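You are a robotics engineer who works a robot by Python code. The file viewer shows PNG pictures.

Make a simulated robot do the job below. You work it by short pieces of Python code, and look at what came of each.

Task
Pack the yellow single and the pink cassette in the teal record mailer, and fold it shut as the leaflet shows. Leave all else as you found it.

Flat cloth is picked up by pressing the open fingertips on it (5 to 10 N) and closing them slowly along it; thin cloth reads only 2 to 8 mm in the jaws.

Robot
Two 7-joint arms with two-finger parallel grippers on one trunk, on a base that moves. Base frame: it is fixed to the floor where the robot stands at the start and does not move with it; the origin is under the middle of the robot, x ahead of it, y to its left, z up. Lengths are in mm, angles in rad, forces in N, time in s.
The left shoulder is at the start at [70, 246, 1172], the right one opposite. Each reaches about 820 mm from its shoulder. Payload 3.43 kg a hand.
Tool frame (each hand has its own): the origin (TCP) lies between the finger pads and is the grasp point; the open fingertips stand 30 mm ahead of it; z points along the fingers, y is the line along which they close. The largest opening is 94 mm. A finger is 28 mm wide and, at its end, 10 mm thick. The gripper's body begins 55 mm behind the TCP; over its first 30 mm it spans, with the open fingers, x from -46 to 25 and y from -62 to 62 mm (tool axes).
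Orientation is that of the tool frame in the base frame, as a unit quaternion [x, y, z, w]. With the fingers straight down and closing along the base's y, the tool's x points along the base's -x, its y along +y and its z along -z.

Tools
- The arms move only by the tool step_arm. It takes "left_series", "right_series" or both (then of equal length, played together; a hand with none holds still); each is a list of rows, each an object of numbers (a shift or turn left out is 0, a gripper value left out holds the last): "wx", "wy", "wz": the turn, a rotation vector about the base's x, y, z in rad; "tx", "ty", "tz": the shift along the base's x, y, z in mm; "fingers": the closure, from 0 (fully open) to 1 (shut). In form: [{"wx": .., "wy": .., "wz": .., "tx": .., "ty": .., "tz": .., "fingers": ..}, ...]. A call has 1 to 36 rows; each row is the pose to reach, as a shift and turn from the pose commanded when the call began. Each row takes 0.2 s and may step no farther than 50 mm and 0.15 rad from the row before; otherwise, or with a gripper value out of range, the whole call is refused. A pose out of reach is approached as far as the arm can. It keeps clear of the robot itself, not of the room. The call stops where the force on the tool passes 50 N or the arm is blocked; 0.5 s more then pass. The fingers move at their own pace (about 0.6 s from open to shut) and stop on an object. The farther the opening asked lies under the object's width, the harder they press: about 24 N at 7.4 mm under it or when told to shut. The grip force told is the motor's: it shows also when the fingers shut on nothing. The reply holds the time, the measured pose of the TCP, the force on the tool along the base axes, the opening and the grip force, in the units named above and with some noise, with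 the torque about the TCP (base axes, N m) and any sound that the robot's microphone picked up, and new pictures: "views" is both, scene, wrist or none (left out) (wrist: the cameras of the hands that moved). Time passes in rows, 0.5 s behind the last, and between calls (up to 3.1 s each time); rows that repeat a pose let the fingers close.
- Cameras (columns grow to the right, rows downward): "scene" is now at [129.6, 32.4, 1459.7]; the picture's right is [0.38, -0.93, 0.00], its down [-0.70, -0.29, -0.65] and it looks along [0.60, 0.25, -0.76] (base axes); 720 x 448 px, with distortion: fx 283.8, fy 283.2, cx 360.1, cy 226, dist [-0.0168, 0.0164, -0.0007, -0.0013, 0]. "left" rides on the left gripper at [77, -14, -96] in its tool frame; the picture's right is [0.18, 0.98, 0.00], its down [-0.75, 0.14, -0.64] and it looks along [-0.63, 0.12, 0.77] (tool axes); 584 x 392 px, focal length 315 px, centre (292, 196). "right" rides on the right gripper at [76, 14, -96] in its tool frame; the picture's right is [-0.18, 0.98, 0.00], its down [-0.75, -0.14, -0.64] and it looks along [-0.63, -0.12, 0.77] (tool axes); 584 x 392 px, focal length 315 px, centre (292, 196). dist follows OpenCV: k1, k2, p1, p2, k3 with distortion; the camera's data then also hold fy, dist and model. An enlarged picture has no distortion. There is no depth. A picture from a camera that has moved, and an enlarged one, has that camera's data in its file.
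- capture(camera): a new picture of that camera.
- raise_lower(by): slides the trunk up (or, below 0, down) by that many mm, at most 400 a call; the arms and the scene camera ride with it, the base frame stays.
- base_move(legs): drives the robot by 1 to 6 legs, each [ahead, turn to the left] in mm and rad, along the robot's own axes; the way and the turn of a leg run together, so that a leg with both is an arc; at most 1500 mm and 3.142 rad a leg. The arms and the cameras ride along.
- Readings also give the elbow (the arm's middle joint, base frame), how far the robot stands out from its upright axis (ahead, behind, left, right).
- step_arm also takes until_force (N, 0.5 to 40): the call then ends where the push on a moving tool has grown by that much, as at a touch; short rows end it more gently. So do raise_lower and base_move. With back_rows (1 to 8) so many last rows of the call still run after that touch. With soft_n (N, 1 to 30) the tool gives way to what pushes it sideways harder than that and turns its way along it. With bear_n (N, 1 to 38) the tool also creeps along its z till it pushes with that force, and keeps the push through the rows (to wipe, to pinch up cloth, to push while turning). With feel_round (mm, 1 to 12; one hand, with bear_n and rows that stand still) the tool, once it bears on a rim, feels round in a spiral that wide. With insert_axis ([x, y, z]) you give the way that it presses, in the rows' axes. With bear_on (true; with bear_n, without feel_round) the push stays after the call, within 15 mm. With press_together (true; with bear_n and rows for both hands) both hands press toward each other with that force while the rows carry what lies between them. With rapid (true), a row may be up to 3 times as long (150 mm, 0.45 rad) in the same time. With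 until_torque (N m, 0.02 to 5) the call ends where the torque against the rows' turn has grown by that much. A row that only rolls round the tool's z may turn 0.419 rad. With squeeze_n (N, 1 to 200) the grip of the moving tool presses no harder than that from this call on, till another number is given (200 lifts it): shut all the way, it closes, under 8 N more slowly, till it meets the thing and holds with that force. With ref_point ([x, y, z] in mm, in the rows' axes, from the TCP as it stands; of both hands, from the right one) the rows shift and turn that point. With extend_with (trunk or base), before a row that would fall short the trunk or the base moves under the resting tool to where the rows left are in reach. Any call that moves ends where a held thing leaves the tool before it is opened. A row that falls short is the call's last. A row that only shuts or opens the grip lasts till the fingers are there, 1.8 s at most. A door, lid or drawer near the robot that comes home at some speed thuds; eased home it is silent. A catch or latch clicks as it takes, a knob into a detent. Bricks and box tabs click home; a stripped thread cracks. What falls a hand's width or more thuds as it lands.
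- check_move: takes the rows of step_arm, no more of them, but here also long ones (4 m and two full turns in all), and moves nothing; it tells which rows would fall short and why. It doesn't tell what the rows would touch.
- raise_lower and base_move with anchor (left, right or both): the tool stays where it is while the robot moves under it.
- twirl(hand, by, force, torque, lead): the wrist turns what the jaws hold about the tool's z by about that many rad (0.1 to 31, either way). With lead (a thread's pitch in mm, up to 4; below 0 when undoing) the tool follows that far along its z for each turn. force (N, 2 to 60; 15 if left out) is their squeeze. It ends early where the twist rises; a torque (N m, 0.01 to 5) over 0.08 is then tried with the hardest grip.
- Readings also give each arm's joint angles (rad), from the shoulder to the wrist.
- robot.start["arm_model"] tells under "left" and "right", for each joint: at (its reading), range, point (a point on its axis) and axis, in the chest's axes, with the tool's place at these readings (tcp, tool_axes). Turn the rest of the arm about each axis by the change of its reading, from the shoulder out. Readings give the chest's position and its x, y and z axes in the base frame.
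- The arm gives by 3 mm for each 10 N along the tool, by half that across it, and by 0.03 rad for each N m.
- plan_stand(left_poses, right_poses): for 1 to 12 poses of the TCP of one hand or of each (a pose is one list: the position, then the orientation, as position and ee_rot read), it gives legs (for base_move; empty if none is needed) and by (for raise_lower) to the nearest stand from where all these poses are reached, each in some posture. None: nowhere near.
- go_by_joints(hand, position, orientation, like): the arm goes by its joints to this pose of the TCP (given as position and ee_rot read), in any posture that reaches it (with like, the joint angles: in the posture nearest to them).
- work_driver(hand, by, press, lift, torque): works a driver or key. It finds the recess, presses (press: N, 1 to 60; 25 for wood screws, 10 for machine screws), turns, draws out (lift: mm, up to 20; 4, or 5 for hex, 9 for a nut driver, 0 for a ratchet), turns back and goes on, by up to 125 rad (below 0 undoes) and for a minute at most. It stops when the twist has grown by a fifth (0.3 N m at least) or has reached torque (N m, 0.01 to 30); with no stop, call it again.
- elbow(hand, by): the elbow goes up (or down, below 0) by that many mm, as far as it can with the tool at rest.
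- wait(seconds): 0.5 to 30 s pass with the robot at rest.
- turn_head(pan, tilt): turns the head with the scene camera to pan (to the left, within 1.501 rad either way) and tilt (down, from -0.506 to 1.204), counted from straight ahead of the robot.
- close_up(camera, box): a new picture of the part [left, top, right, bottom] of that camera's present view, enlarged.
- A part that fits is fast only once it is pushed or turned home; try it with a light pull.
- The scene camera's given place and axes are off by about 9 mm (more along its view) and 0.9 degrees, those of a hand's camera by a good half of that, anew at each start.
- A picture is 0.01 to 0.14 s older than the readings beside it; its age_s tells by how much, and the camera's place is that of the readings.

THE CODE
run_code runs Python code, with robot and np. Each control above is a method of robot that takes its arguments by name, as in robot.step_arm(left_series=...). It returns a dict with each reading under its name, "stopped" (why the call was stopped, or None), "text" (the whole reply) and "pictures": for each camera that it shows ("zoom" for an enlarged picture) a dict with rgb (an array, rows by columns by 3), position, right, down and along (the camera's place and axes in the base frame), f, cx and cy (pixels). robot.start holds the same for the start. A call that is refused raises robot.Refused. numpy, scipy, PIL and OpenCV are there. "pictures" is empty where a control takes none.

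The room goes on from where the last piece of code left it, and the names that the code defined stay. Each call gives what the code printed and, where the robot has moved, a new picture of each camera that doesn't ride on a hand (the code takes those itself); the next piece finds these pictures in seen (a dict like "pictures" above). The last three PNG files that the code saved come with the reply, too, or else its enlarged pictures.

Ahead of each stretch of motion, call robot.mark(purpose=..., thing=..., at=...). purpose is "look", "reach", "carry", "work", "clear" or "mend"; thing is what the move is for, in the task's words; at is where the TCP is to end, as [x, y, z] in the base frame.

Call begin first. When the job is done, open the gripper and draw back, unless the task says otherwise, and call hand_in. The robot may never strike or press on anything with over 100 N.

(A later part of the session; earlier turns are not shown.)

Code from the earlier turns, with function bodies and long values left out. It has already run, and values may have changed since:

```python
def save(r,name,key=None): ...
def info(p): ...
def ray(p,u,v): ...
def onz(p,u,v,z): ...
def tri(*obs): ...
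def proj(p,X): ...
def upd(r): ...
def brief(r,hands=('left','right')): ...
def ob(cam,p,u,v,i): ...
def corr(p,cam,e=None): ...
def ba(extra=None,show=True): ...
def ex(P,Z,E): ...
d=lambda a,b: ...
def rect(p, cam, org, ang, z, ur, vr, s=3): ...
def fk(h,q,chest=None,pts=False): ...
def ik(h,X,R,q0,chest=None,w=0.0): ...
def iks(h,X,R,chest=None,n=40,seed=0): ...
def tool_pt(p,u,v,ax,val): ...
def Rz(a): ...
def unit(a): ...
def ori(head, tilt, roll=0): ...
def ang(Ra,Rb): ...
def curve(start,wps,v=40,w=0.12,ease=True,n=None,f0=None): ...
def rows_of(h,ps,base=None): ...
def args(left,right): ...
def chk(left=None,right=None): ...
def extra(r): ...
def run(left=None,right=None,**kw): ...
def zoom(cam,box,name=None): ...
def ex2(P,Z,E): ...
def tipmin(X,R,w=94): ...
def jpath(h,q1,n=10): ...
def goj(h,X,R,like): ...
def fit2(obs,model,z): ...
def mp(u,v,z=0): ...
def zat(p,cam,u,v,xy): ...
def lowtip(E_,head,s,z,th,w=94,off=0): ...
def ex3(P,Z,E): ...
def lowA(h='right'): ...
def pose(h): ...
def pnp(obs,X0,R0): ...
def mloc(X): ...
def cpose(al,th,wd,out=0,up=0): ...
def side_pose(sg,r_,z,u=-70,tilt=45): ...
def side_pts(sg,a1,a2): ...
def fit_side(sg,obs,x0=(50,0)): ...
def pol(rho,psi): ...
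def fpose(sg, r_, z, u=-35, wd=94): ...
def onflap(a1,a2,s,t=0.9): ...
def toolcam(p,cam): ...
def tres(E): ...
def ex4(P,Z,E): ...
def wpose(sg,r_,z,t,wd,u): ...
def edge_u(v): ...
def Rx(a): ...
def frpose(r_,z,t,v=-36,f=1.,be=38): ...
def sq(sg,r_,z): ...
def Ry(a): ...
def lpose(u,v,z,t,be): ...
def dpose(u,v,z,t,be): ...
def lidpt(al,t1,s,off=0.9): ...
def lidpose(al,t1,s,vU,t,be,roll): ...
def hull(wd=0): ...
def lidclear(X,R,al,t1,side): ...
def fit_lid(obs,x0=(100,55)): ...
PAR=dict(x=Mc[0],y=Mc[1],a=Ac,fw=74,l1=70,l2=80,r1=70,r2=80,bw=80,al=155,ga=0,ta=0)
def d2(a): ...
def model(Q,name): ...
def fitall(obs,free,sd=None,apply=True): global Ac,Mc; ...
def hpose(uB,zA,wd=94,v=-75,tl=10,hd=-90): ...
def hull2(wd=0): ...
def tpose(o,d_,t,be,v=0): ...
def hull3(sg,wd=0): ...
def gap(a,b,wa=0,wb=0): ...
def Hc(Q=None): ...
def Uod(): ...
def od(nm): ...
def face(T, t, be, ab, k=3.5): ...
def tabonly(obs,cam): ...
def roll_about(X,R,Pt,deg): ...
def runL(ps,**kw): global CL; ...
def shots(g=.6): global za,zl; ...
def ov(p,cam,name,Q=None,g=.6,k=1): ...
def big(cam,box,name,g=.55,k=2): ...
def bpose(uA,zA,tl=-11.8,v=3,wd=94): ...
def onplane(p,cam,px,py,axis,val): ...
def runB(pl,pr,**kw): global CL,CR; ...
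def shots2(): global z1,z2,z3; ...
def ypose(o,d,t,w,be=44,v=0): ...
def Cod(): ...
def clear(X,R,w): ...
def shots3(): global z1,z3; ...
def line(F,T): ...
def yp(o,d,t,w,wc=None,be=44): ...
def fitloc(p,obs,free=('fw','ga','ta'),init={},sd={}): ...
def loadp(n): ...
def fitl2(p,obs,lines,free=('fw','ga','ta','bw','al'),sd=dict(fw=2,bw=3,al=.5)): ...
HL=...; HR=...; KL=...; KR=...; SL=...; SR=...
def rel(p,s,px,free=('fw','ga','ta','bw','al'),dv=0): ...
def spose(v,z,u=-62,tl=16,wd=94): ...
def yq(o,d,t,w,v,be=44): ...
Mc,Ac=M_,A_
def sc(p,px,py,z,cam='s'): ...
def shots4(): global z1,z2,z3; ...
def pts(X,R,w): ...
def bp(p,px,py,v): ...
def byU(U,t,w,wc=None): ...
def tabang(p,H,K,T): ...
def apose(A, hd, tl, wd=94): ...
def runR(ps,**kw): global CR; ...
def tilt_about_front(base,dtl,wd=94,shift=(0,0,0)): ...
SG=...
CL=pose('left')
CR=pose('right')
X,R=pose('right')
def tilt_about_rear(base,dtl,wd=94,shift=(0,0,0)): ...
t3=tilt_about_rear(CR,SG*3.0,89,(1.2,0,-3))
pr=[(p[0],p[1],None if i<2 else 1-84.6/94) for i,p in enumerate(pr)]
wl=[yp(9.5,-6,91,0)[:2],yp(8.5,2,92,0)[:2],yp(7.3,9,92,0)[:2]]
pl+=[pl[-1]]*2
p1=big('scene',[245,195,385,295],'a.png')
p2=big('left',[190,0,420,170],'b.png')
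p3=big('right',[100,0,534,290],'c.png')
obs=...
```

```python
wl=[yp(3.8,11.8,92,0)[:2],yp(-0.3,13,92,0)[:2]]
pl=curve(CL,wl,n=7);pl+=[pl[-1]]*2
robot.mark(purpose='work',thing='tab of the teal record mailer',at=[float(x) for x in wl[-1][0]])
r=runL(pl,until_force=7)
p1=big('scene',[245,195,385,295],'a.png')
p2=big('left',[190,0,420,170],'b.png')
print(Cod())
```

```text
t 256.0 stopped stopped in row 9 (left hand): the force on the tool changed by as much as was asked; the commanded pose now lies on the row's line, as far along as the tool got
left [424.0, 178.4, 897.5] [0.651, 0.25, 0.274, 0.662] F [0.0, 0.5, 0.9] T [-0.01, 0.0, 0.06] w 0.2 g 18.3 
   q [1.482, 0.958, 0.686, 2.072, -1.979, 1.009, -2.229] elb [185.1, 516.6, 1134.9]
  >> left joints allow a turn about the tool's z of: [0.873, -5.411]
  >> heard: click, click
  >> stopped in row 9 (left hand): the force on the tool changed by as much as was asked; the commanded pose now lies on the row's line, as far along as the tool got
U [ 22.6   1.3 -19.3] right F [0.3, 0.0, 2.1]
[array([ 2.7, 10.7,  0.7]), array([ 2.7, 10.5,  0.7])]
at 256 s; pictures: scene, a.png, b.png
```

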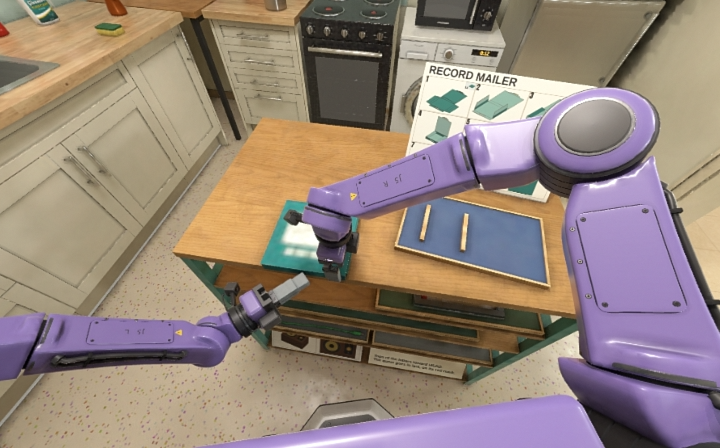

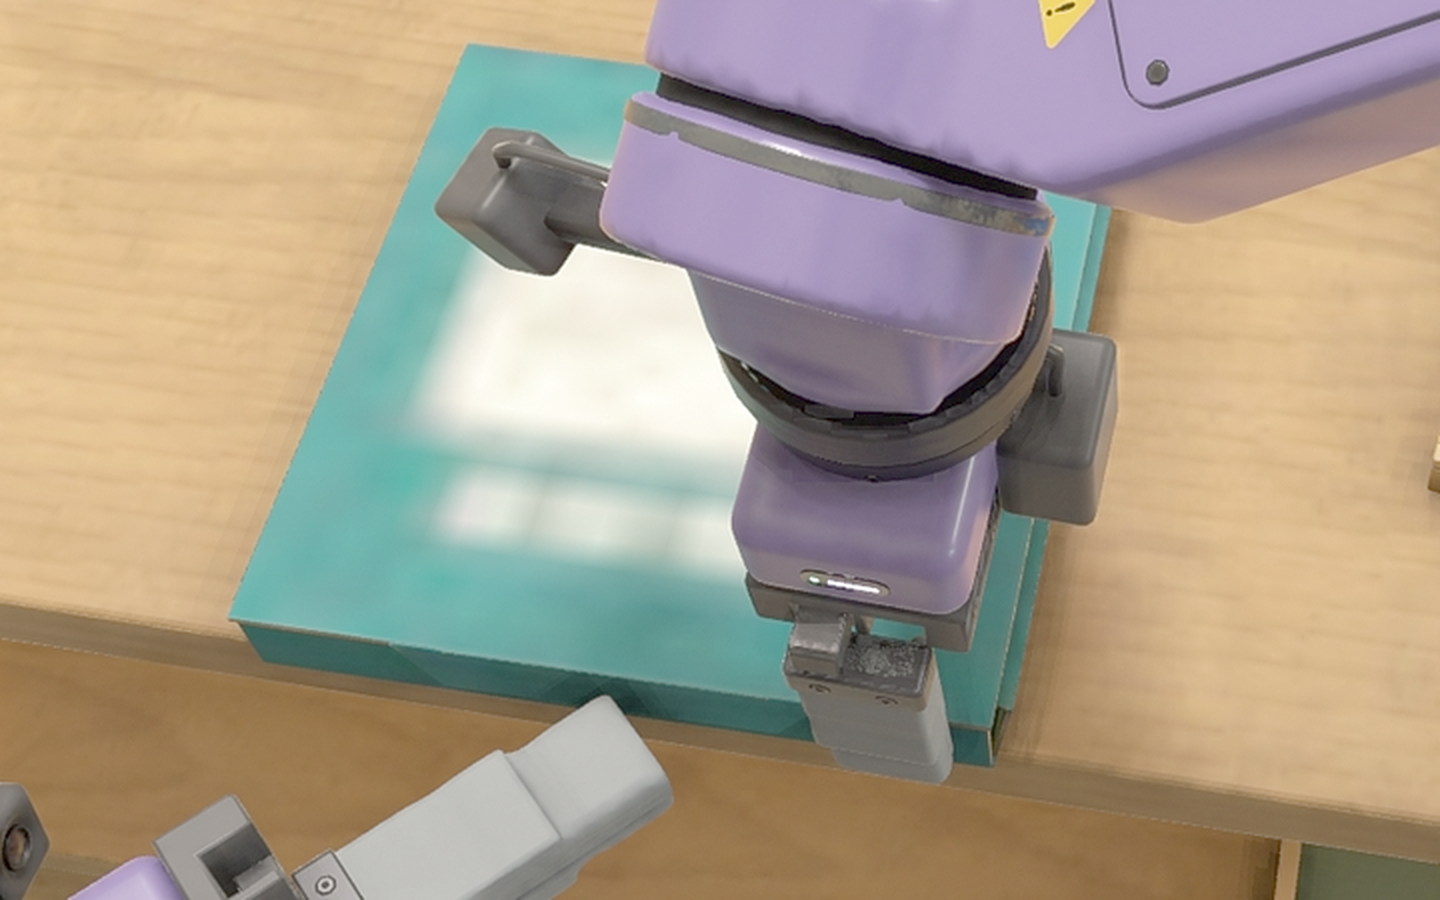

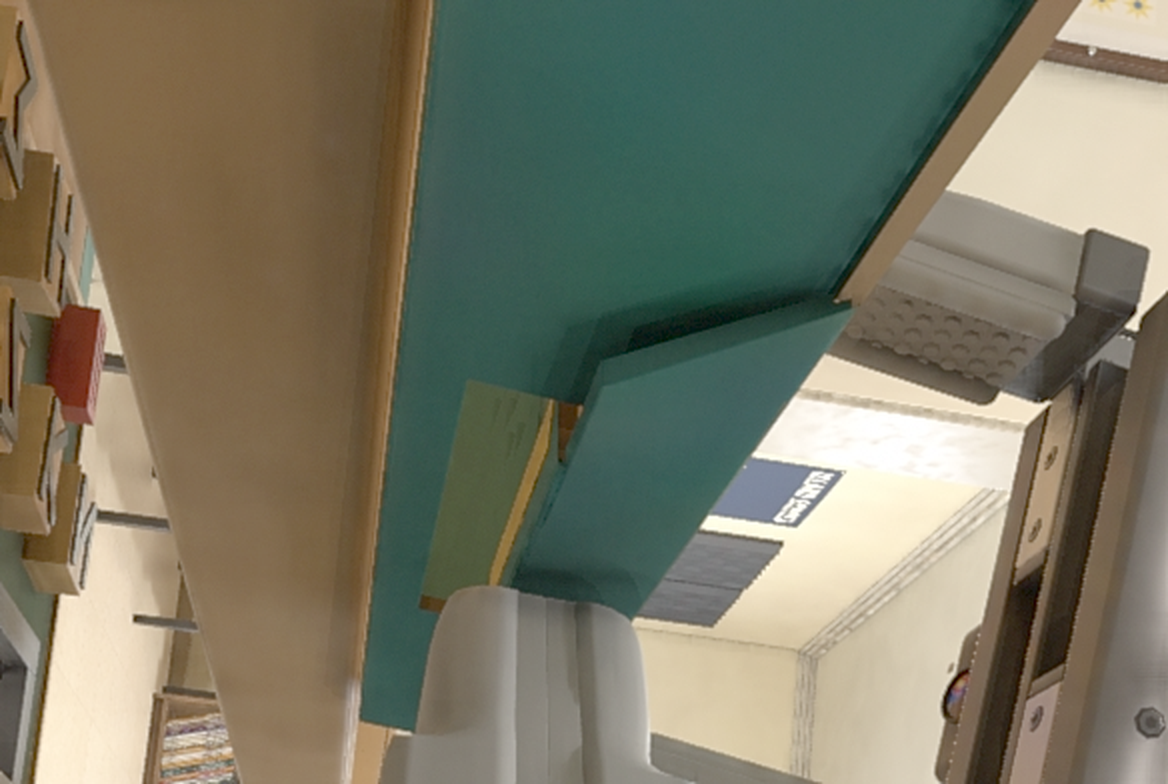

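```python
CL=pose('left');CR=pose('right')
p3=big('right',[100,0,534,290],'c.png')
obs=[('s',p1,468/2,43/2,('D',0,96.5,.9)),('s',p1,228/2,619/2,('D',196.3,96.5,.9)),('s',p1,995/2,729/2,('D',196.3,-96.5,.9)),
('s',p1,265/2,662/2,('F',0,95.7,.9)),('s',p1,994/2,766/2,('F',0,-95.7,.9)),('s',p1,1012/2,712/2,('R',0,-95)),
('l',p2,467/2,379/2,SL),('l',p2,419/2,608/2,SR),('l',p2,360/2,721/2,('F',0,-95.7,.9)),('l',p2,853/2,305/2,HL),('l',p2,604/2,387/2,KL)]
PAR['ga']=82
fitall(obs,['x','y','a','fw','bw','al','ga','r1'],sd=dict(al=.5,fw=4),apply=True)
print(Cod());X,R=pose('right');print([mloc(X+R@[0,y,30]).round(1) for y in(-42.6,42.6)])
for nm in [('D',196.3,0,0),('D',210.3,0,0),('D',219.3,0,0),('F',26.3,0,.9),('F',15.5,0,.9)]: print(nm,od(nm).round(1))
print(bp(p2,853,305,53),bp(p2,604,387,43),bp(p2,598,362,43),bp(p2,467,379,28.5))
fitloc(p2,[(o[2]*2,o[3]*2,o[4]) for o in obs if o[0]=='l'],free=('fw','bw','al','ga'),sd=dict(fw=3,bw=5,al=1));
p4=big('left',[255,45,375,135],'a.png')
p5=big('scene',[420,55,600,200],'b.png',g=1)
```

```text
{'x': 559.2, 'y': 161.3, 'a': -2.7, 'fw': 85.5, 'bw': 91.4, 'al': 180.2, 'ga': 76.8, 'r1': 81.2} res mm [ 0.   1.4  1.  -0.1 -0.9 -0.6  0.6  0.7 -0.3  0.6 -0.2  1.1 -0.3 -0.6 -0.1 -1.3  0.2 -0.8 -0.1 -0.2  0.2 -0. ]
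[array([ 6.4, 10.7,  0. ]), array([ 6.4, 10.5,  0. ])]
[array([-99.9, -72.8,  13.2]), array([-16. , -76.1,  27.9])]
('D', 196.3, 0, 0) [2.5 0.6]
('D', 210.3, 0, 0) [ 5.6 14.3]
('D', 219.3, 0, 0) [-3.4 14. ]
('F', 26.3, 0, 0.9) [1.4 2.2]
('F', 15.5, 0, 0.9) [ 0.6 12.9]
[3.6 0.3] [ 6.6 14.3] [ 4.9 14.8] [ 0.5 23. ]
[-1.9  3.2  0.2  0.1] {'fw': (83.5, 2.7), 'bw': (90.8, 1.0), 'al': (180.4, 0.1), 'ga': (77.9, 1.4)} res mm [-0.1  0.2 -0.1 -0.4  0.2  0.2  0.1 -0.  -0.1  0. ]
at 256 s; pictures: c.png, a.png, b.png
```

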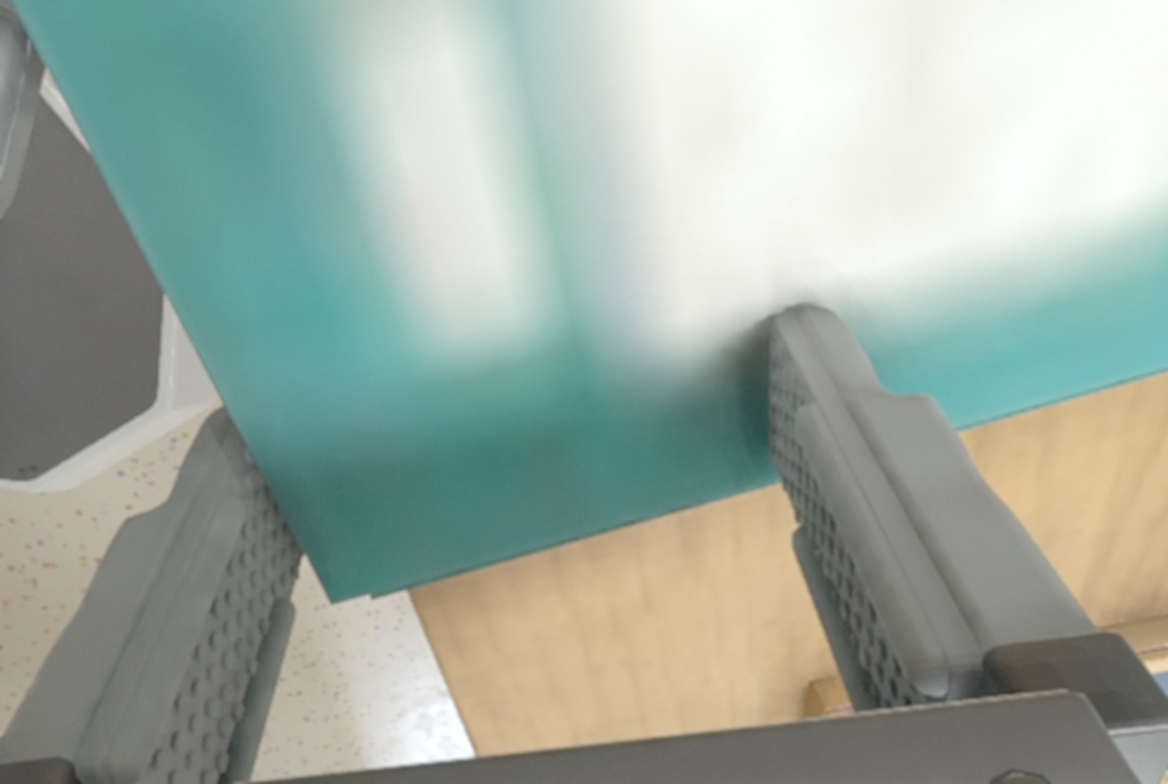

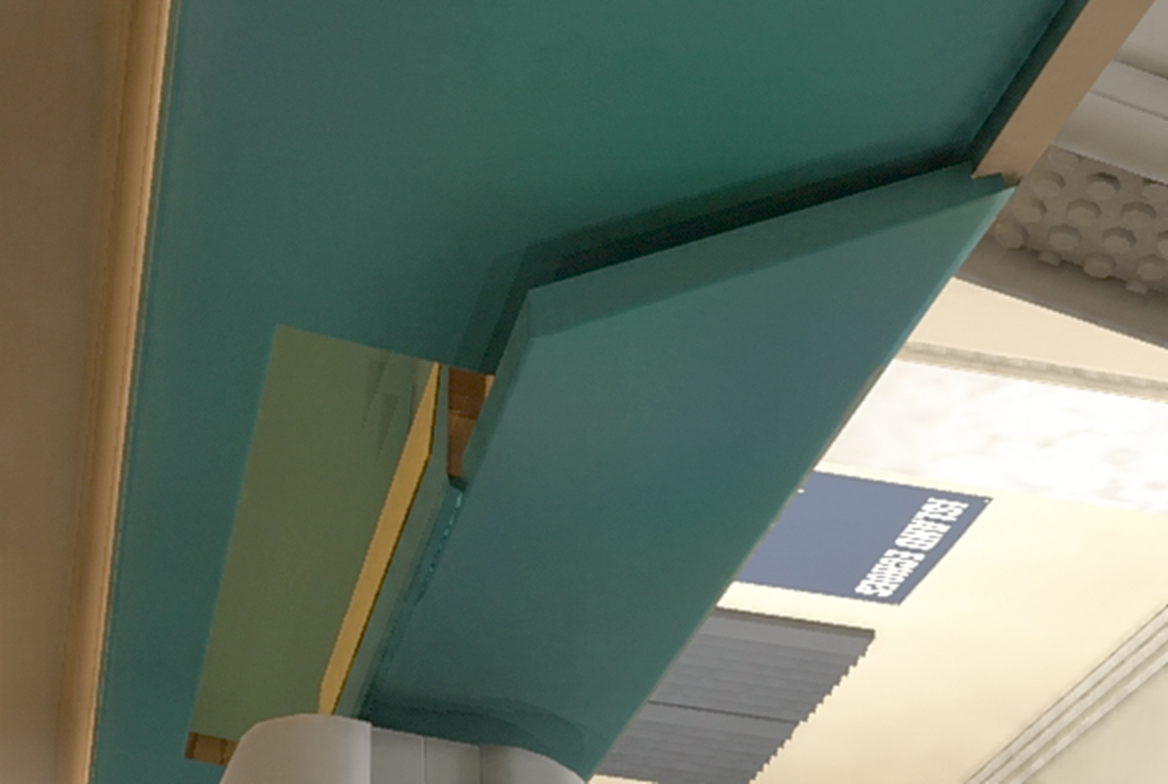

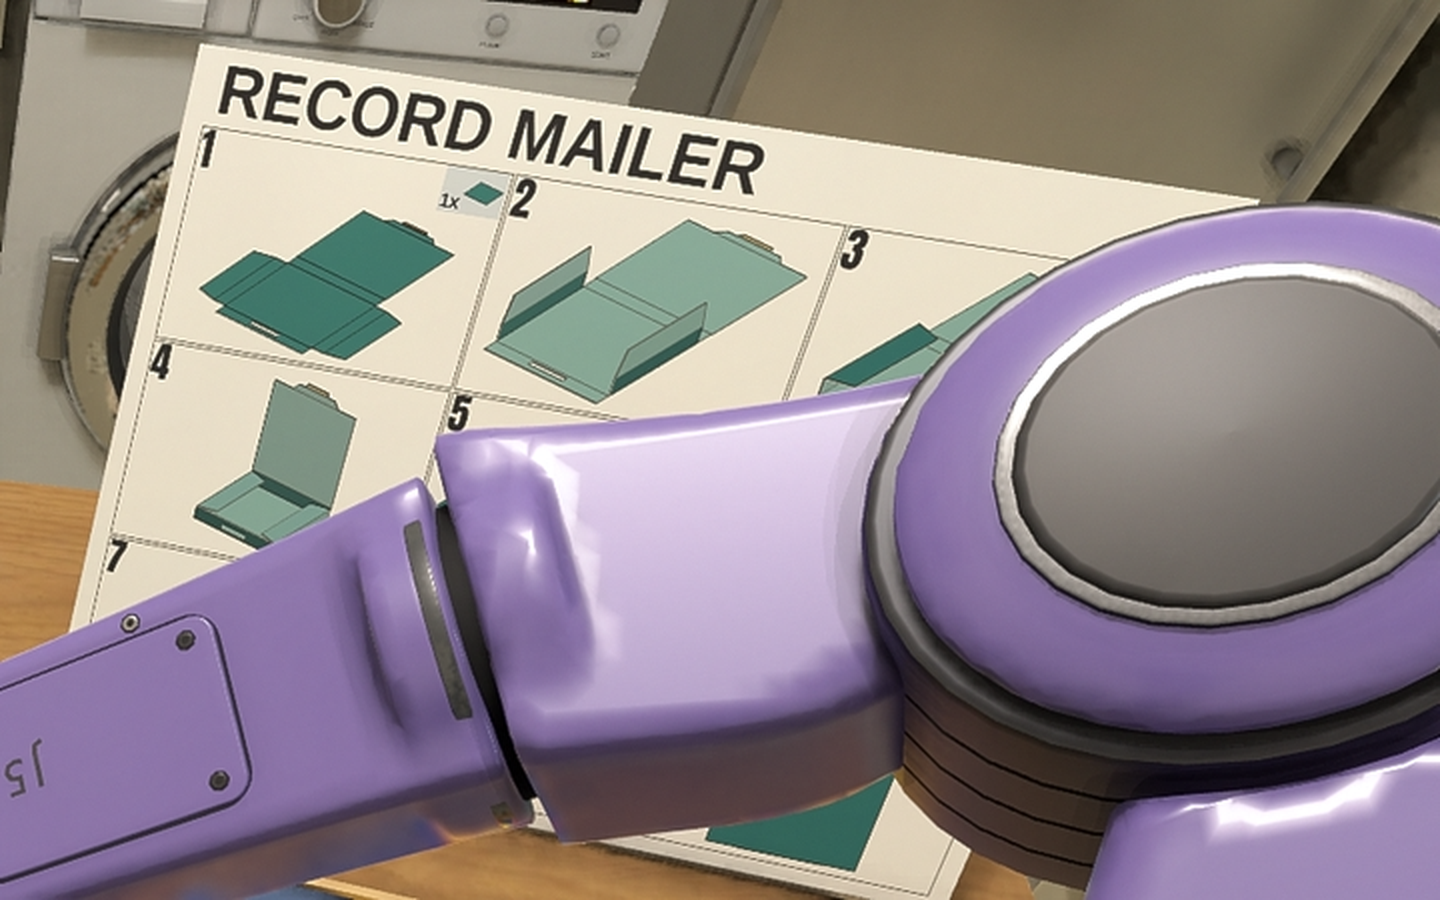

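```python
t4=tilt_about_front(CR,SG*-1*2.2,85.3,(-0.5,0,-7))
print([mloc(t4[0]+t4[1]@[0,y,30]).round(1) for y in(-42.6,42.6)])
pr=[(p[0],p[1],None) for p in curve(CR,[t4],n=3)]
e=(CL[0]+Rz(Ac)@np.array([5.5,0,-1.5]),CL[1])
pl=[(CL[0],CL[1],None)]*3+curve(CL,[e],n=4);pl+=[pl[-1]]*2
robot.mark(purpose='work',thing='tab of the teal record mailer',at=[float(x) for x in e[0]])
r=runB(pl,pr)
p1=big('scene',[245,195,385,295],'a.png')
p2=big('left',[190,0,420,170],'b.png')
p4=big('left',[255,45,375,135],'c.png')
print(Cod())
```

```text
[array([-100.4,  -72.8,    6.2]), array([-16. , -76.1,  17.7])]
t 258.0 stopped None
left [426.2, 177.7, 895.8] [0.65, 0.248, 0.276, 0.663] F [-5.1, 0.0, 3.4] T [-0.09, -0.09, -0.04] w 0.2 g 18.3 
   q [1.478, 0.946, 0.689, 2.058, -1.983, 1.016, -2.222] elb [189.6, 518.7, 1136.7]
right [492.6, 89.2, 931.1] [0.736, 0.672, 0.057, 0.057] F [2.0, -0.2, 18.4] T [-0.19, -0.9, -0.1] w 85.6 g 1.9 
   q [2.033, 0.194, 0.949, 1.794, 1.456, 1.194, -0.155] elb [433.1, -196.1, 1288.5]
  >> left joints allow a turn about the tool's z of: [0.873, -5.411]
  >> right joints allow a turn about the tool's z of: [3.142, -2.793]
U [ 24.1   2.6 -20.8] B,A [array([-104.9,  -73.1,   12.8]), array([-12.2, -77.2,  27.9])]
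[array([ 4.3, 11.8, -0.5]), array([ 4.3, 11.6, -0.5])]
at 258 s; pictures: scene, a.png, b.png, c.png
```

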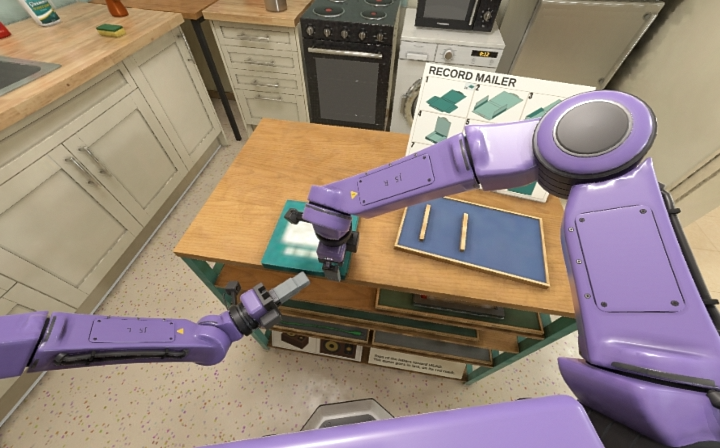

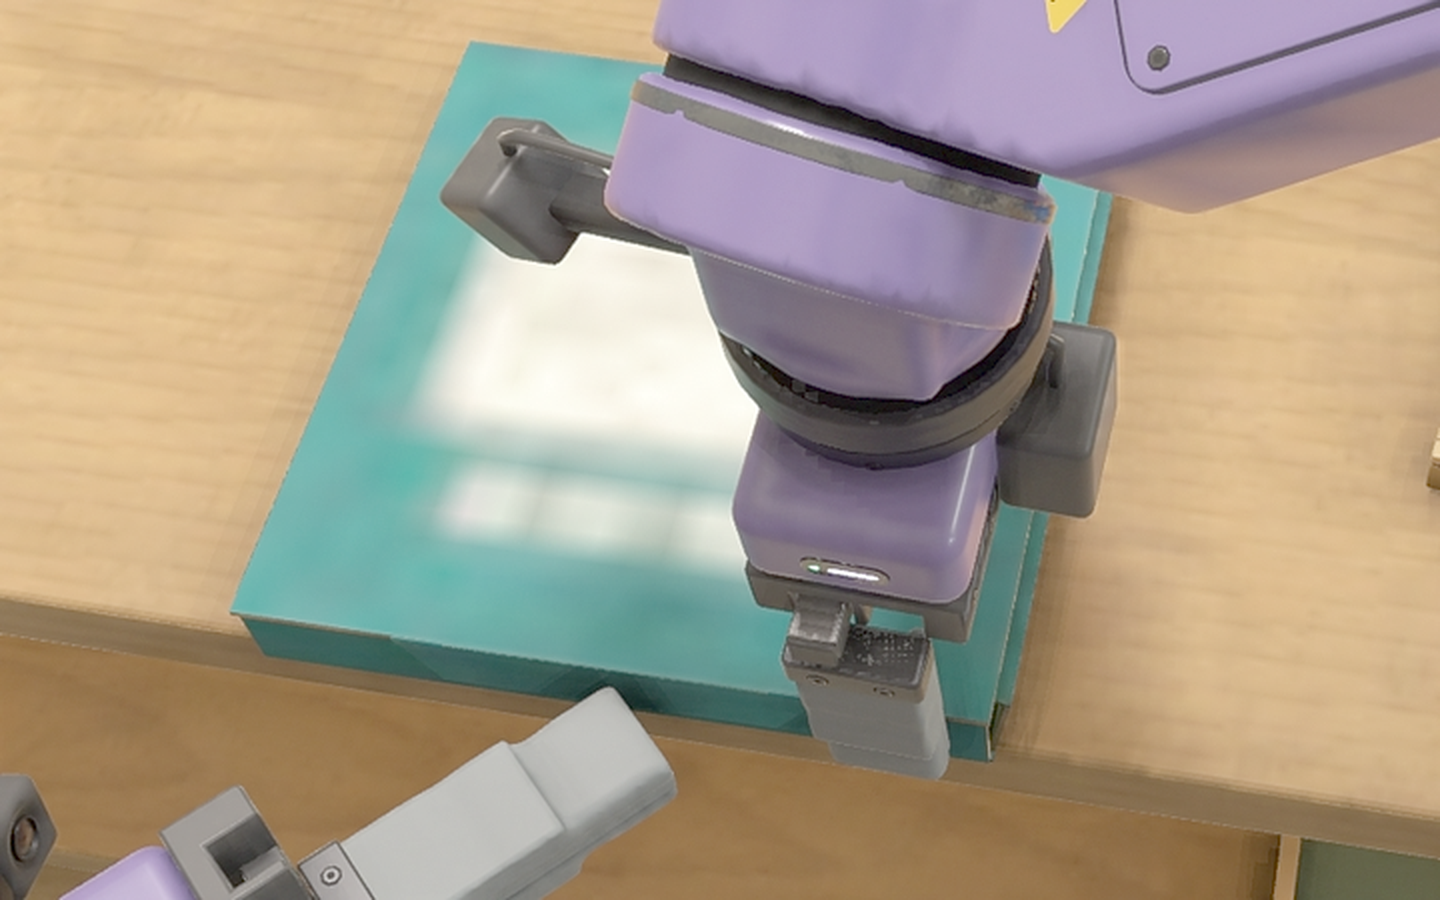

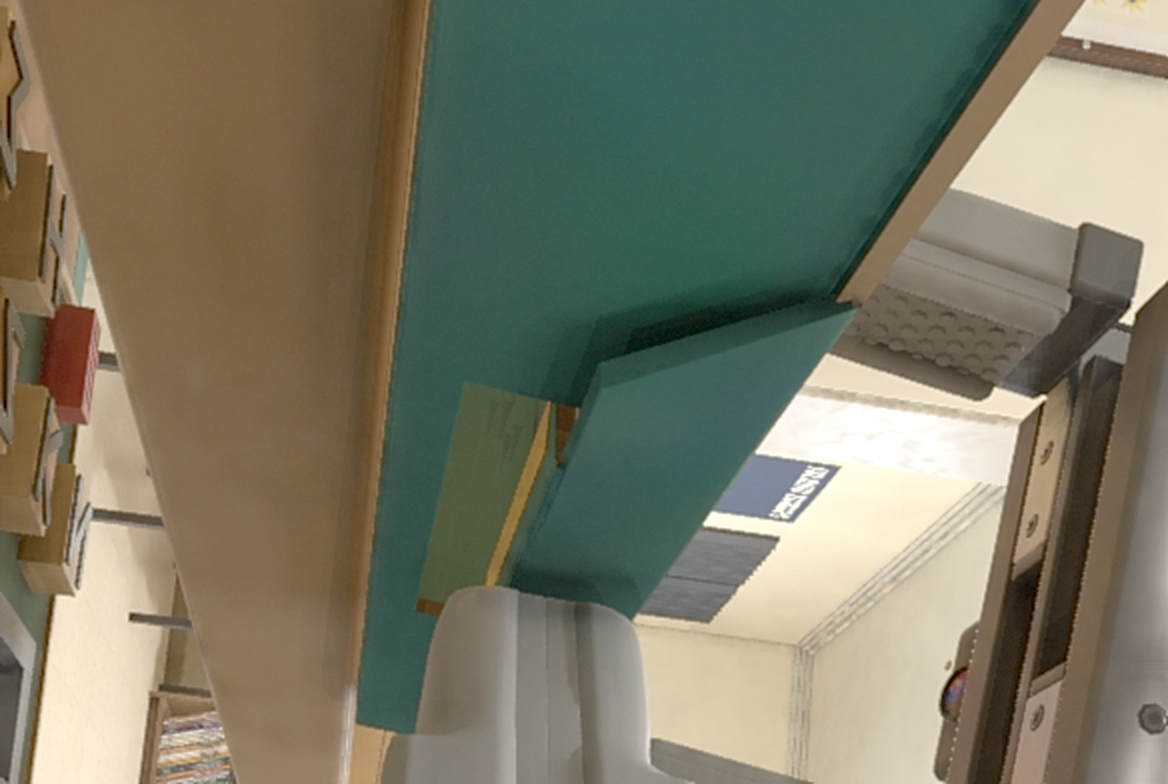

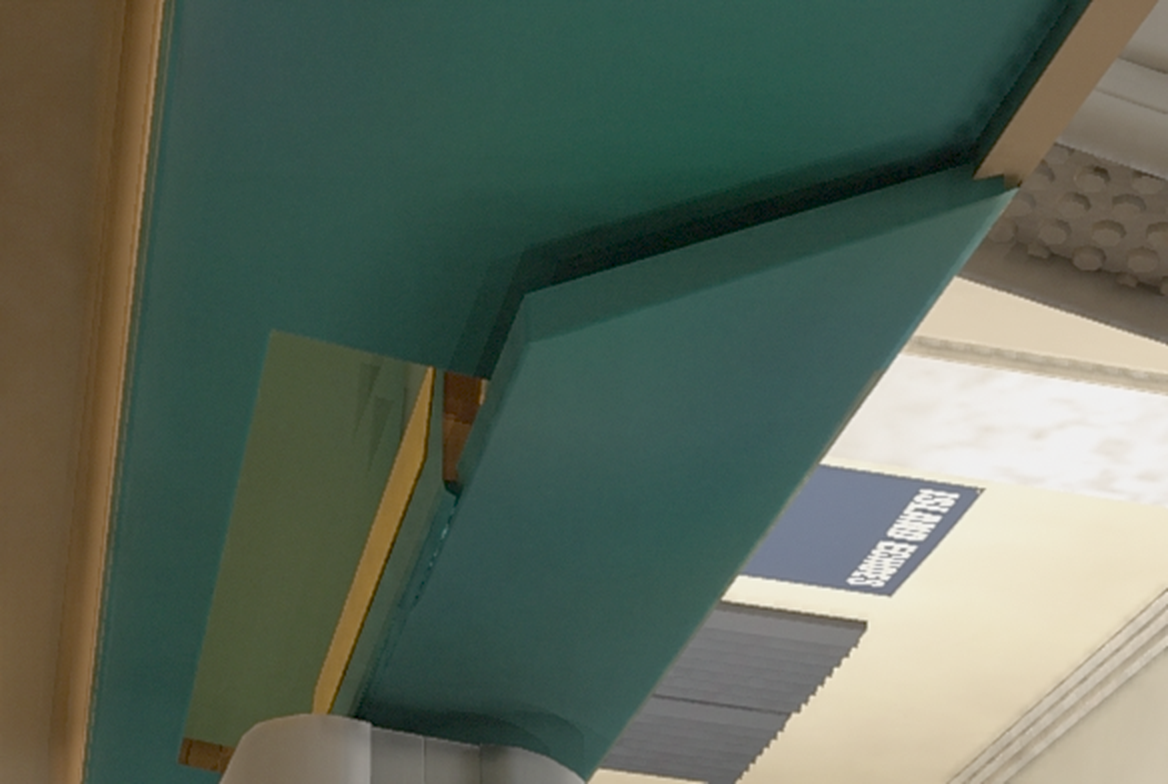

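```python
obs=[('s',p1,471/2,41/2,('D',0,96.5,.9)),('s',p1,229/2,611/2,('D',196.3,96.5,.9)),('s',p1,992/2,723/2,('D',196.3,-96.5,.9)),
('s',p1,267/2,656/2,('F',0,95.7,.9)),('s',p1,990/2,761/2,('F',0,-95.7,.9)),('s',p1,1009/2,706/2,('R',0,-95)),
('l',p2,464/2,381/2,SL),('l',p2,416/2,610/2,SR),('l',p2,357/2,724/2,('F',0,-95.7,.9)),('l',p2,855/2,306/2,HL),('l',p2,602/2,390/2,KL)]
fitall(obs,['x','y','a','fw','bw','al','ga','r1'],sd=dict(al=.5,fw=4),apply=True)
print(Cod(),'edge',[round(edge_u(v),1) for v in(-96,0,96,140)])
Xr,Rr=pose('right')
def mid(P,tl): 
    Rm=Rz(-90)@Rx(tl)@ori(0,0,0);return mp(*(np.array(P,float)-Rm@[0,0,30])),Rz(Ac)@Rm
UB=97.4+17+10
m0=mloc(Xr+Rr@[0,0,30]);print(m0)
wps=[(*mid([m0[0]-1,m0[1],46],9),1-86/94),(*mid([-10,-55,56],6),.45),(*mid([UB-8,-3,46],-3),1.),(*mid([UB,0,9],-4),1.)]
ps=curve(CR,wps,v=28,w=.1,f0=1-86/94)
for p in ps:
    w=94*(1-p[2]);print([mloc(p[0]+p[1]@[0,y,30]).round(0) for y in(-w/2,w/2)],gap(pose('left'),p,0,w))
chk(right=ps)
```

```text
{'x': 560.2, 'y': 161.8, 'a': -3.0, 'fw': 85.7, 'bw': 92.1, 'al': 180.0, 'ga': 80.2, 'r1': 80.7} res mm [-0.1  1.   0.7 -0.6 -1.1 -1.   0.3 -0.2 -0.1  0.  -0.2  0.8 -1.2 -0.1 -1.  -0.7 -0.6 -0.1 -0.8  0.6 -0.4  0.1]
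[array([ 5.2, 11.8, -1.5]), array([ 5.2, 11.6, -1.5])] edge [np.float64(-93.2), np.float64(-92.2), np.float64(-91.2), np.float64(-90.7)]
[-59.21 -75.97  20.37]
[array([-102.,  -75.,   18.]), array([-17., -77.,  30.])] 36
[array([-103.,  -76.,   37.]), array([-18., -76.,  50.])] 38
[array([-85., -71.,  47.]), array([-13., -71.,  57.])] 43
[array([-47., -59.,  53.]), array([ 10., -59.,  59.])] 62
[array([-15., -48.,  54.]), array([ 30., -48.,  58.])] 81
[array([ 18., -36.,  54.]), array([ 53., -36.,  56.])] 109
[array([ 51., -24.,  53.]), array([ 77., -24.,  54.])] 140
[array([ 82., -14.,  52.]), array([ 98., -14.,  51.])] 170
[array([106.,  -6.,  49.]), array([112.,  -6.,  48.])] 193
[array([119.,  -2.,  42.]), array([119.,  -2.,  42.])] 205
[array([123.,  -0.,  20.]), array([123.,  -0.,  20.])] 201
[array([124.,   0.,   9.]), array([124.,   0.,   9.])] 198
CHECK: right hand would fall short: row 9, 10, 11, 12 (row 9: the arm is stretched; short by 11.0 mm and 0.017 rad; no clear posture reaches the last pose from here; it does with the base 100.0 mm ahead and 0.0 to the left; it does with the tool turned by [0.349, -0.384, -0.035] rad about the base axes; with extend_with the robot looks for a place from which the rows are in reach)
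at 258 s; pictures: scene
```

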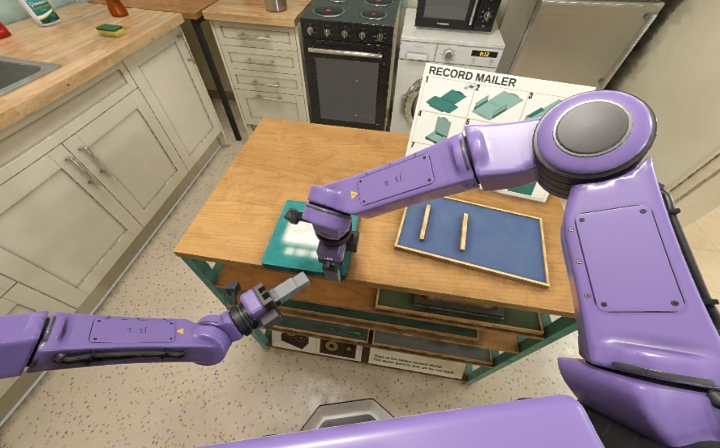

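```python
def mid(P,tl,ln=0): 
    Rm=Rx(ln)@Rz(-90)@Rx(tl)@ori(0,0,0);return mp(*(np.array(P,float)-Rm@[0,0,30])),Rz(Ac)@Rm
UB=97.4+13+10
for ln in(25,32,38):
    wps=[(*mid([m0[0]-1,m0[1],46],9),1-86/94),(*mid([-10,-55,58],6,ln*.4),.45),(*mid([UB-6,-8,50],-1,ln*.9),1.),(*mid([UB,6,12],-2,ln),1.)]
    ps=curve(CR,wps,v=28,w=.1,f0=1-86/94)
    print(ln,len(ps),ps[-1][1][:,2].round(2));ok=chk(right=ps)
    if ok: break
for p in ps:
    w=94*(1-p[2]);print([mloc(p[0]+p[1]@[x,y,30]).round(0) for y in(-w/2,w/2) for x in(-14,14)],gap(pose('left'),p,0,w))
print('body',[mloc(ps[-1][0]+ps[-1][1]@[x,y,-55]).round(0) for x in(-46,25) for y in(-62,62)])
```

```text
25 12 [-0.01  0.42 -0.91]
CHECK: every row is in reach
[array([-103.,  -89.,   18.]), array([-102.,  -61.,   18.]), array([-18., -91.,  30.]), array([-17., -63.,  30.])] 36
[array([-103.,  -90.,   37.]), array([-103.,  -62.,   37.]), array([-18., -90.,  50.]), array([-18., -62.,  50.])] 38
[array([-85., -84.,  47.]), array([-85., -56.,  49.]), array([-13., -85.,  57.]), array([-13., -57.,  59.])] 42
[array([-47., -72.,  52.]), array([-47., -44.,  56.]), array([  9., -73.,  59.]), array([  9., -45.,  63.])] 62
[array([-15., -62.,  53.]), array([-15., -35.,  59.]), array([ 30., -63.,  57.]), array([ 30., -36.,  63.])] 83
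[array([ 19., -53.,  53.]), array([ 19., -26.,  60.]), array([ 54., -54.,  55.]), array([ 54., -27.,  62.])] 112
[array([ 53., -44.,  52.]), array([ 53., -17.,  60.]), array([ 79., -44.,  53.]), array([ 78., -17.,  61.])] 144
[array([ 84., -35.,  50.]), array([84., -8., 59.]), array([ 99., -35.,  50.]), array([99., -8., 59.])] 173
[array([107., -26.,  47.]), array([107.,   0.,  57.]), array([112., -26.,  47.]), array([112.,   0.,  57.])] 195
[array([117., -17.,  38.]), array([117.,   9.,  49.]), array([117., -17.,  38.]), array([117.,   9.,  49.])] 202
[array([120., -10.,  17.]), array([120.,  16.,  29.]), array([120., -10.,  17.]), array([120.,  16.,  29.])] 195
[array([120.,  -7.,   6.]), array([120.,  19.,  18.]), array([120.,  -7.,   6.]), array([120.,  19.,  18.])] 192
body [array([ 61., -73.,  72.]), array([185., -71.,  68.]), array([ 61.,  -8., 102.]), array([185.,  -6.,  98.])]
at 258 s; pictures: scene
```

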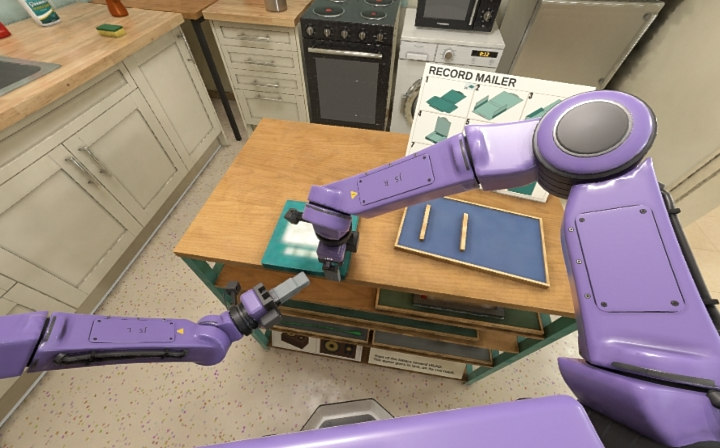

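```python
ln=25
wps=[(*mid([m0[0]-1,m0[1],46],9),1-86/94),(*mid([-10,-55,58],6,ln*.4),.45),(*mid([UB-6,-8,52],-1,ln*.9),1.),(*mid([UB,8,16],-2,ln),1.)]
ps=curve(CR,wps,v=24,w=.1,f0=1-86/94)
ps=[(p[0],p[1],None if i<2 else p[2]) for i,p in enumerate(ps)]
assert chk(right=ps)
robot.mark(purpose='reach',thing='back wall of the teal record mailer',at=[float(x) for x in ps[-1][0]])
r=runR(ps)
p1=big('scene',[245,185,385,285],'a.png')
p2=big('left',[190,0,420,170],'b.png')
pr_=robot.capture(camera='right');save(pr_,'c.png')
print(Cod())
```

```text
CHECK: every row is in reach
t 261.1 stopped None
right [682.1, 150.3, 923.1] [0.705, 0.675, 0.142, -0.165] F [0.1, 0.2, 0.2] T [-0.01, 0.03, 0.0] w 0.0 g 18.9 
   q [1.574, 0.096, 1.229, 0.77, 1.831, 1.223, -1.138] elb [450.4, -157.9, 1162.4]
  >> right joints allow a turn about the tool's z of: [4.189, -1.745]
front,rear [array([120.9,   8. ,  14.3]), array([120.9,   8. ,  14.3])] left F [0.7, 0.4, 0.2]
[array([ 1.6, 12.7, -0.6]), array([ 1.6, 12.5, -0.6])]
at 261 s; pictures: scene, a.png, b.png, c.png
```

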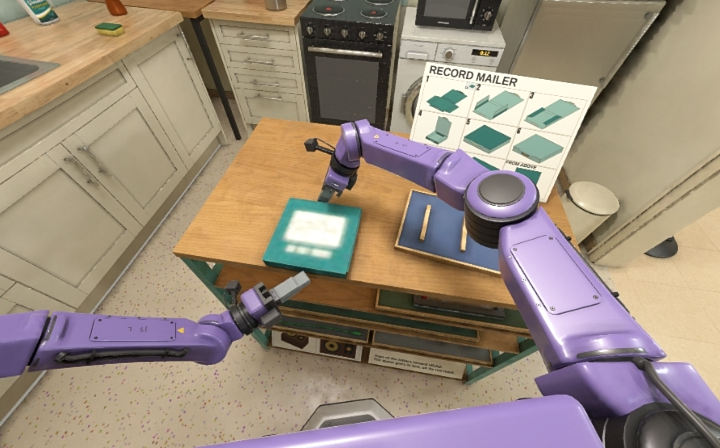

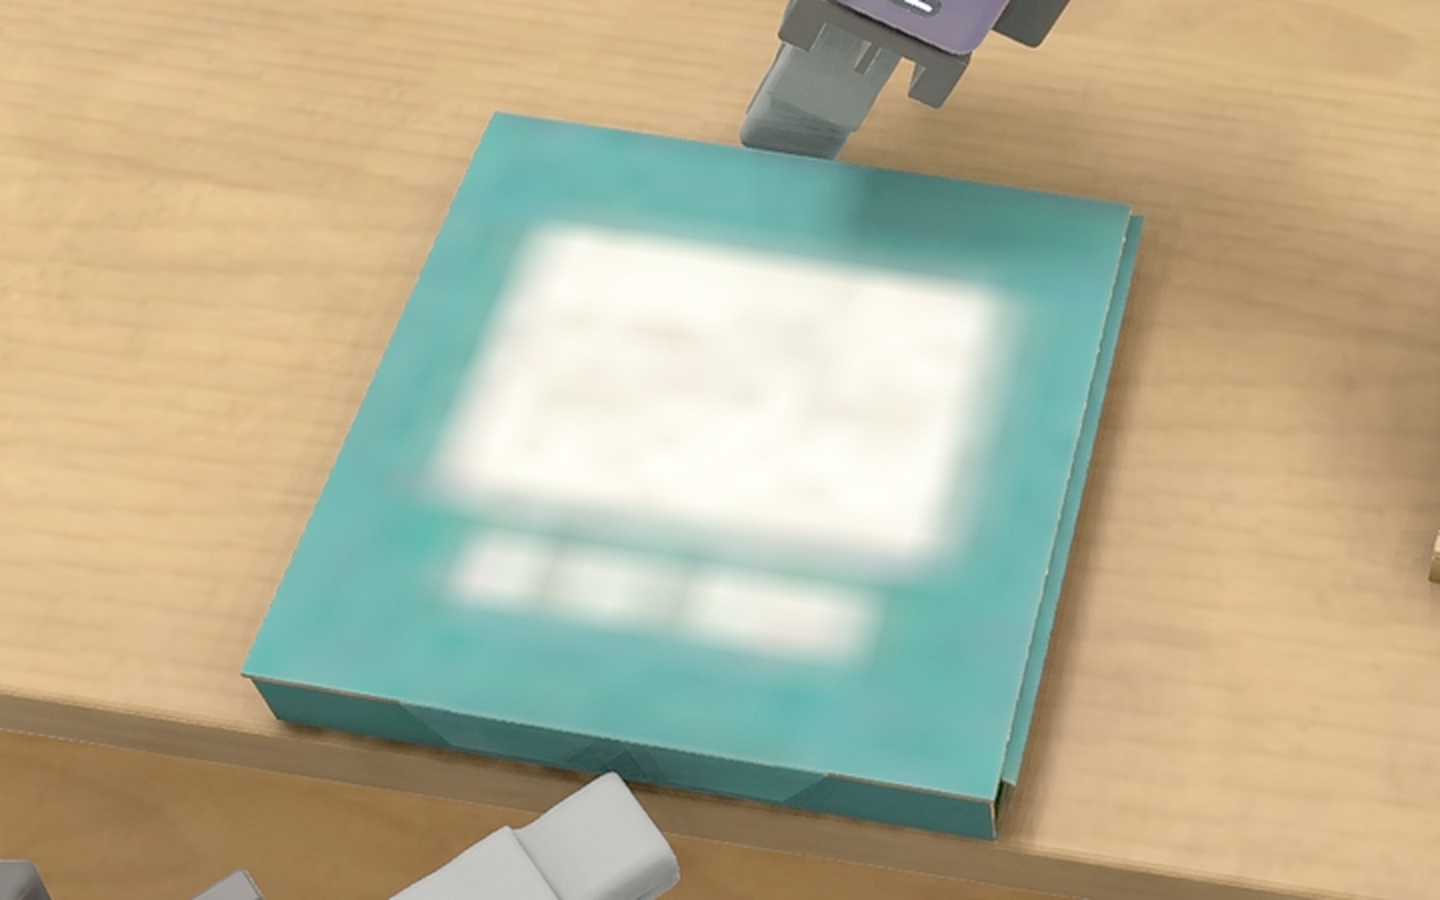

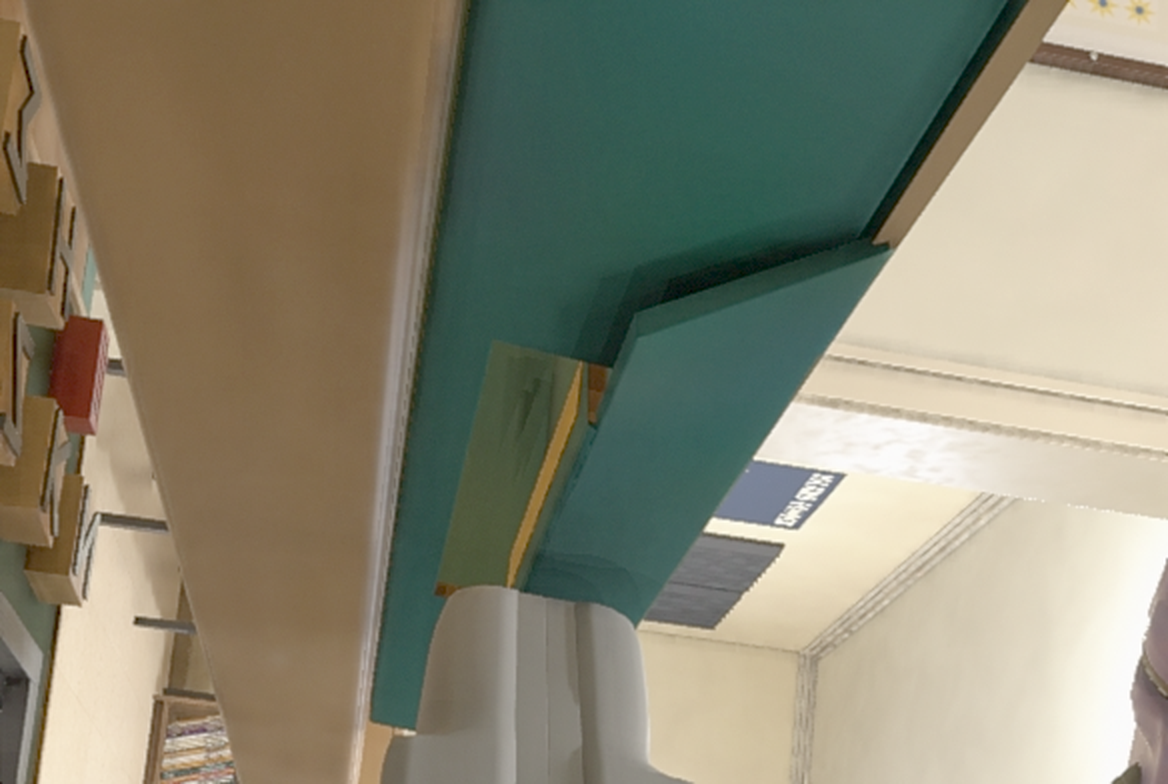

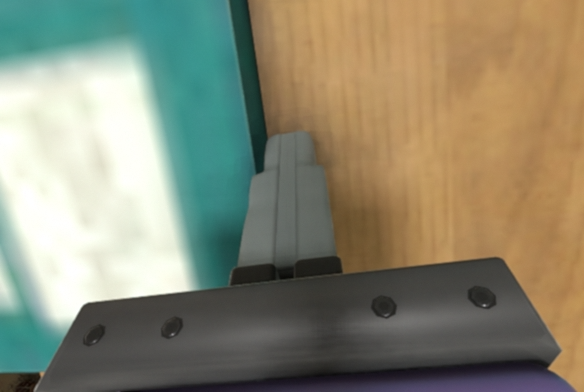

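```python
obs=[('s',p1,495/2,112/2,('D',0,96.5,.9)),('s',p1,1130/2,206/2,('D',0,-96.5,.9)),('s',p1,242/2,673/2,('D',196.3,96.5,.9)),('s',p1,997/2,797/2,('D',196.3,-96.5,.9)),
('s',p1,279/2,719/2,('F',0,95.7,.9)),('s',p1,997/2,839/2,('F',0,-95.7,.9)),('s',p1,1016/2,785/2,('R',0,-95)),('s',p1,1143/2,217/2,('R',0,95)),('s',p1,783/2,801/2,KR),
('l',p2,492/2,339/2,SL),('l',p2,435/2,594/2,SR),('l',p2,371/2,720/2,('F',0,-95.7,.9)),('l',p2,891/2,251/2,HL),('l',p2,637/2,337/2,KL)]
fitall(obs,['x','y','a','fw','bw','al','ga','r1'],sd=dict(al=.5,fw=4),apply=True)
print(Cod(),'edge',[round(edge_u(v),1) for v in(-96,0,96,140)])
X,R=pose('right');print(mloc(X+R@[0,0,30]))
for nm in [('D',196.3,0,0),('D',210.3,0,.9),('F',26.3,0,.9),('F',15.5,0,.9)]: print(nm,od(nm).round(1))
fitloc(p2,[(o[2]*2,o[3]*2,o[4]) for o in obs if o[0]=='l'],free=('fw','bw','al','ga'),sd=dict(fw=3,bw=5,al=1));
p5=big('scene',[450,115,580,195],'a.png',g=1)
```

```text
{'x': 567.0, 'y': 158.6, 'a': -4.2, 'fw': 84.8, 'bw': 91.5, 'al': 179.8, 'ga': 78.0, 'r1': 81.0} res mm [-0.3  1.1 -0.1  0.1  0.7 -0.3 -0.5 -0.4  0.6  0.6 -0.1  0.3 -0.2  0.8 -0.3  1.   0.3  0.2 -1.1 -0.6 -0.9 -1.5 -0.7 -0.8 -0.4 -0.3  0.1 -0.1]
[array([ 8.6, 12.7,  0.1]), array([ 8.6, 12.5,  0.1])] edge [np.float64(-98.2), np.float64(-99.2), np.float64(-100.2), np.float64(-100.6)]
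[113.68  13.18  14.29]
('D', 196.3, 0, 0) [ 2.5 -0.6]
('D', 210.3, 0, 0.9) [ 6.4 12.9]
('F', 26.3, 0, 0.9) [1.8 2.2]
('F', 15.5, 0, 0.9) [ 0.8 12.9]
[-2.2  4.2  1.2  0.2] {'fw': (82.4, 2.7), 'bw': (91.6, 1.0), 'al': (180.4, 0.1), 'ga': (79.0, 1.4)} res mm [-0.1  0.2 -0.1 -0.5  0.1  0.2  0.1 -0.  -0.1  0. ]
at 261 s; pictures: a.png
```

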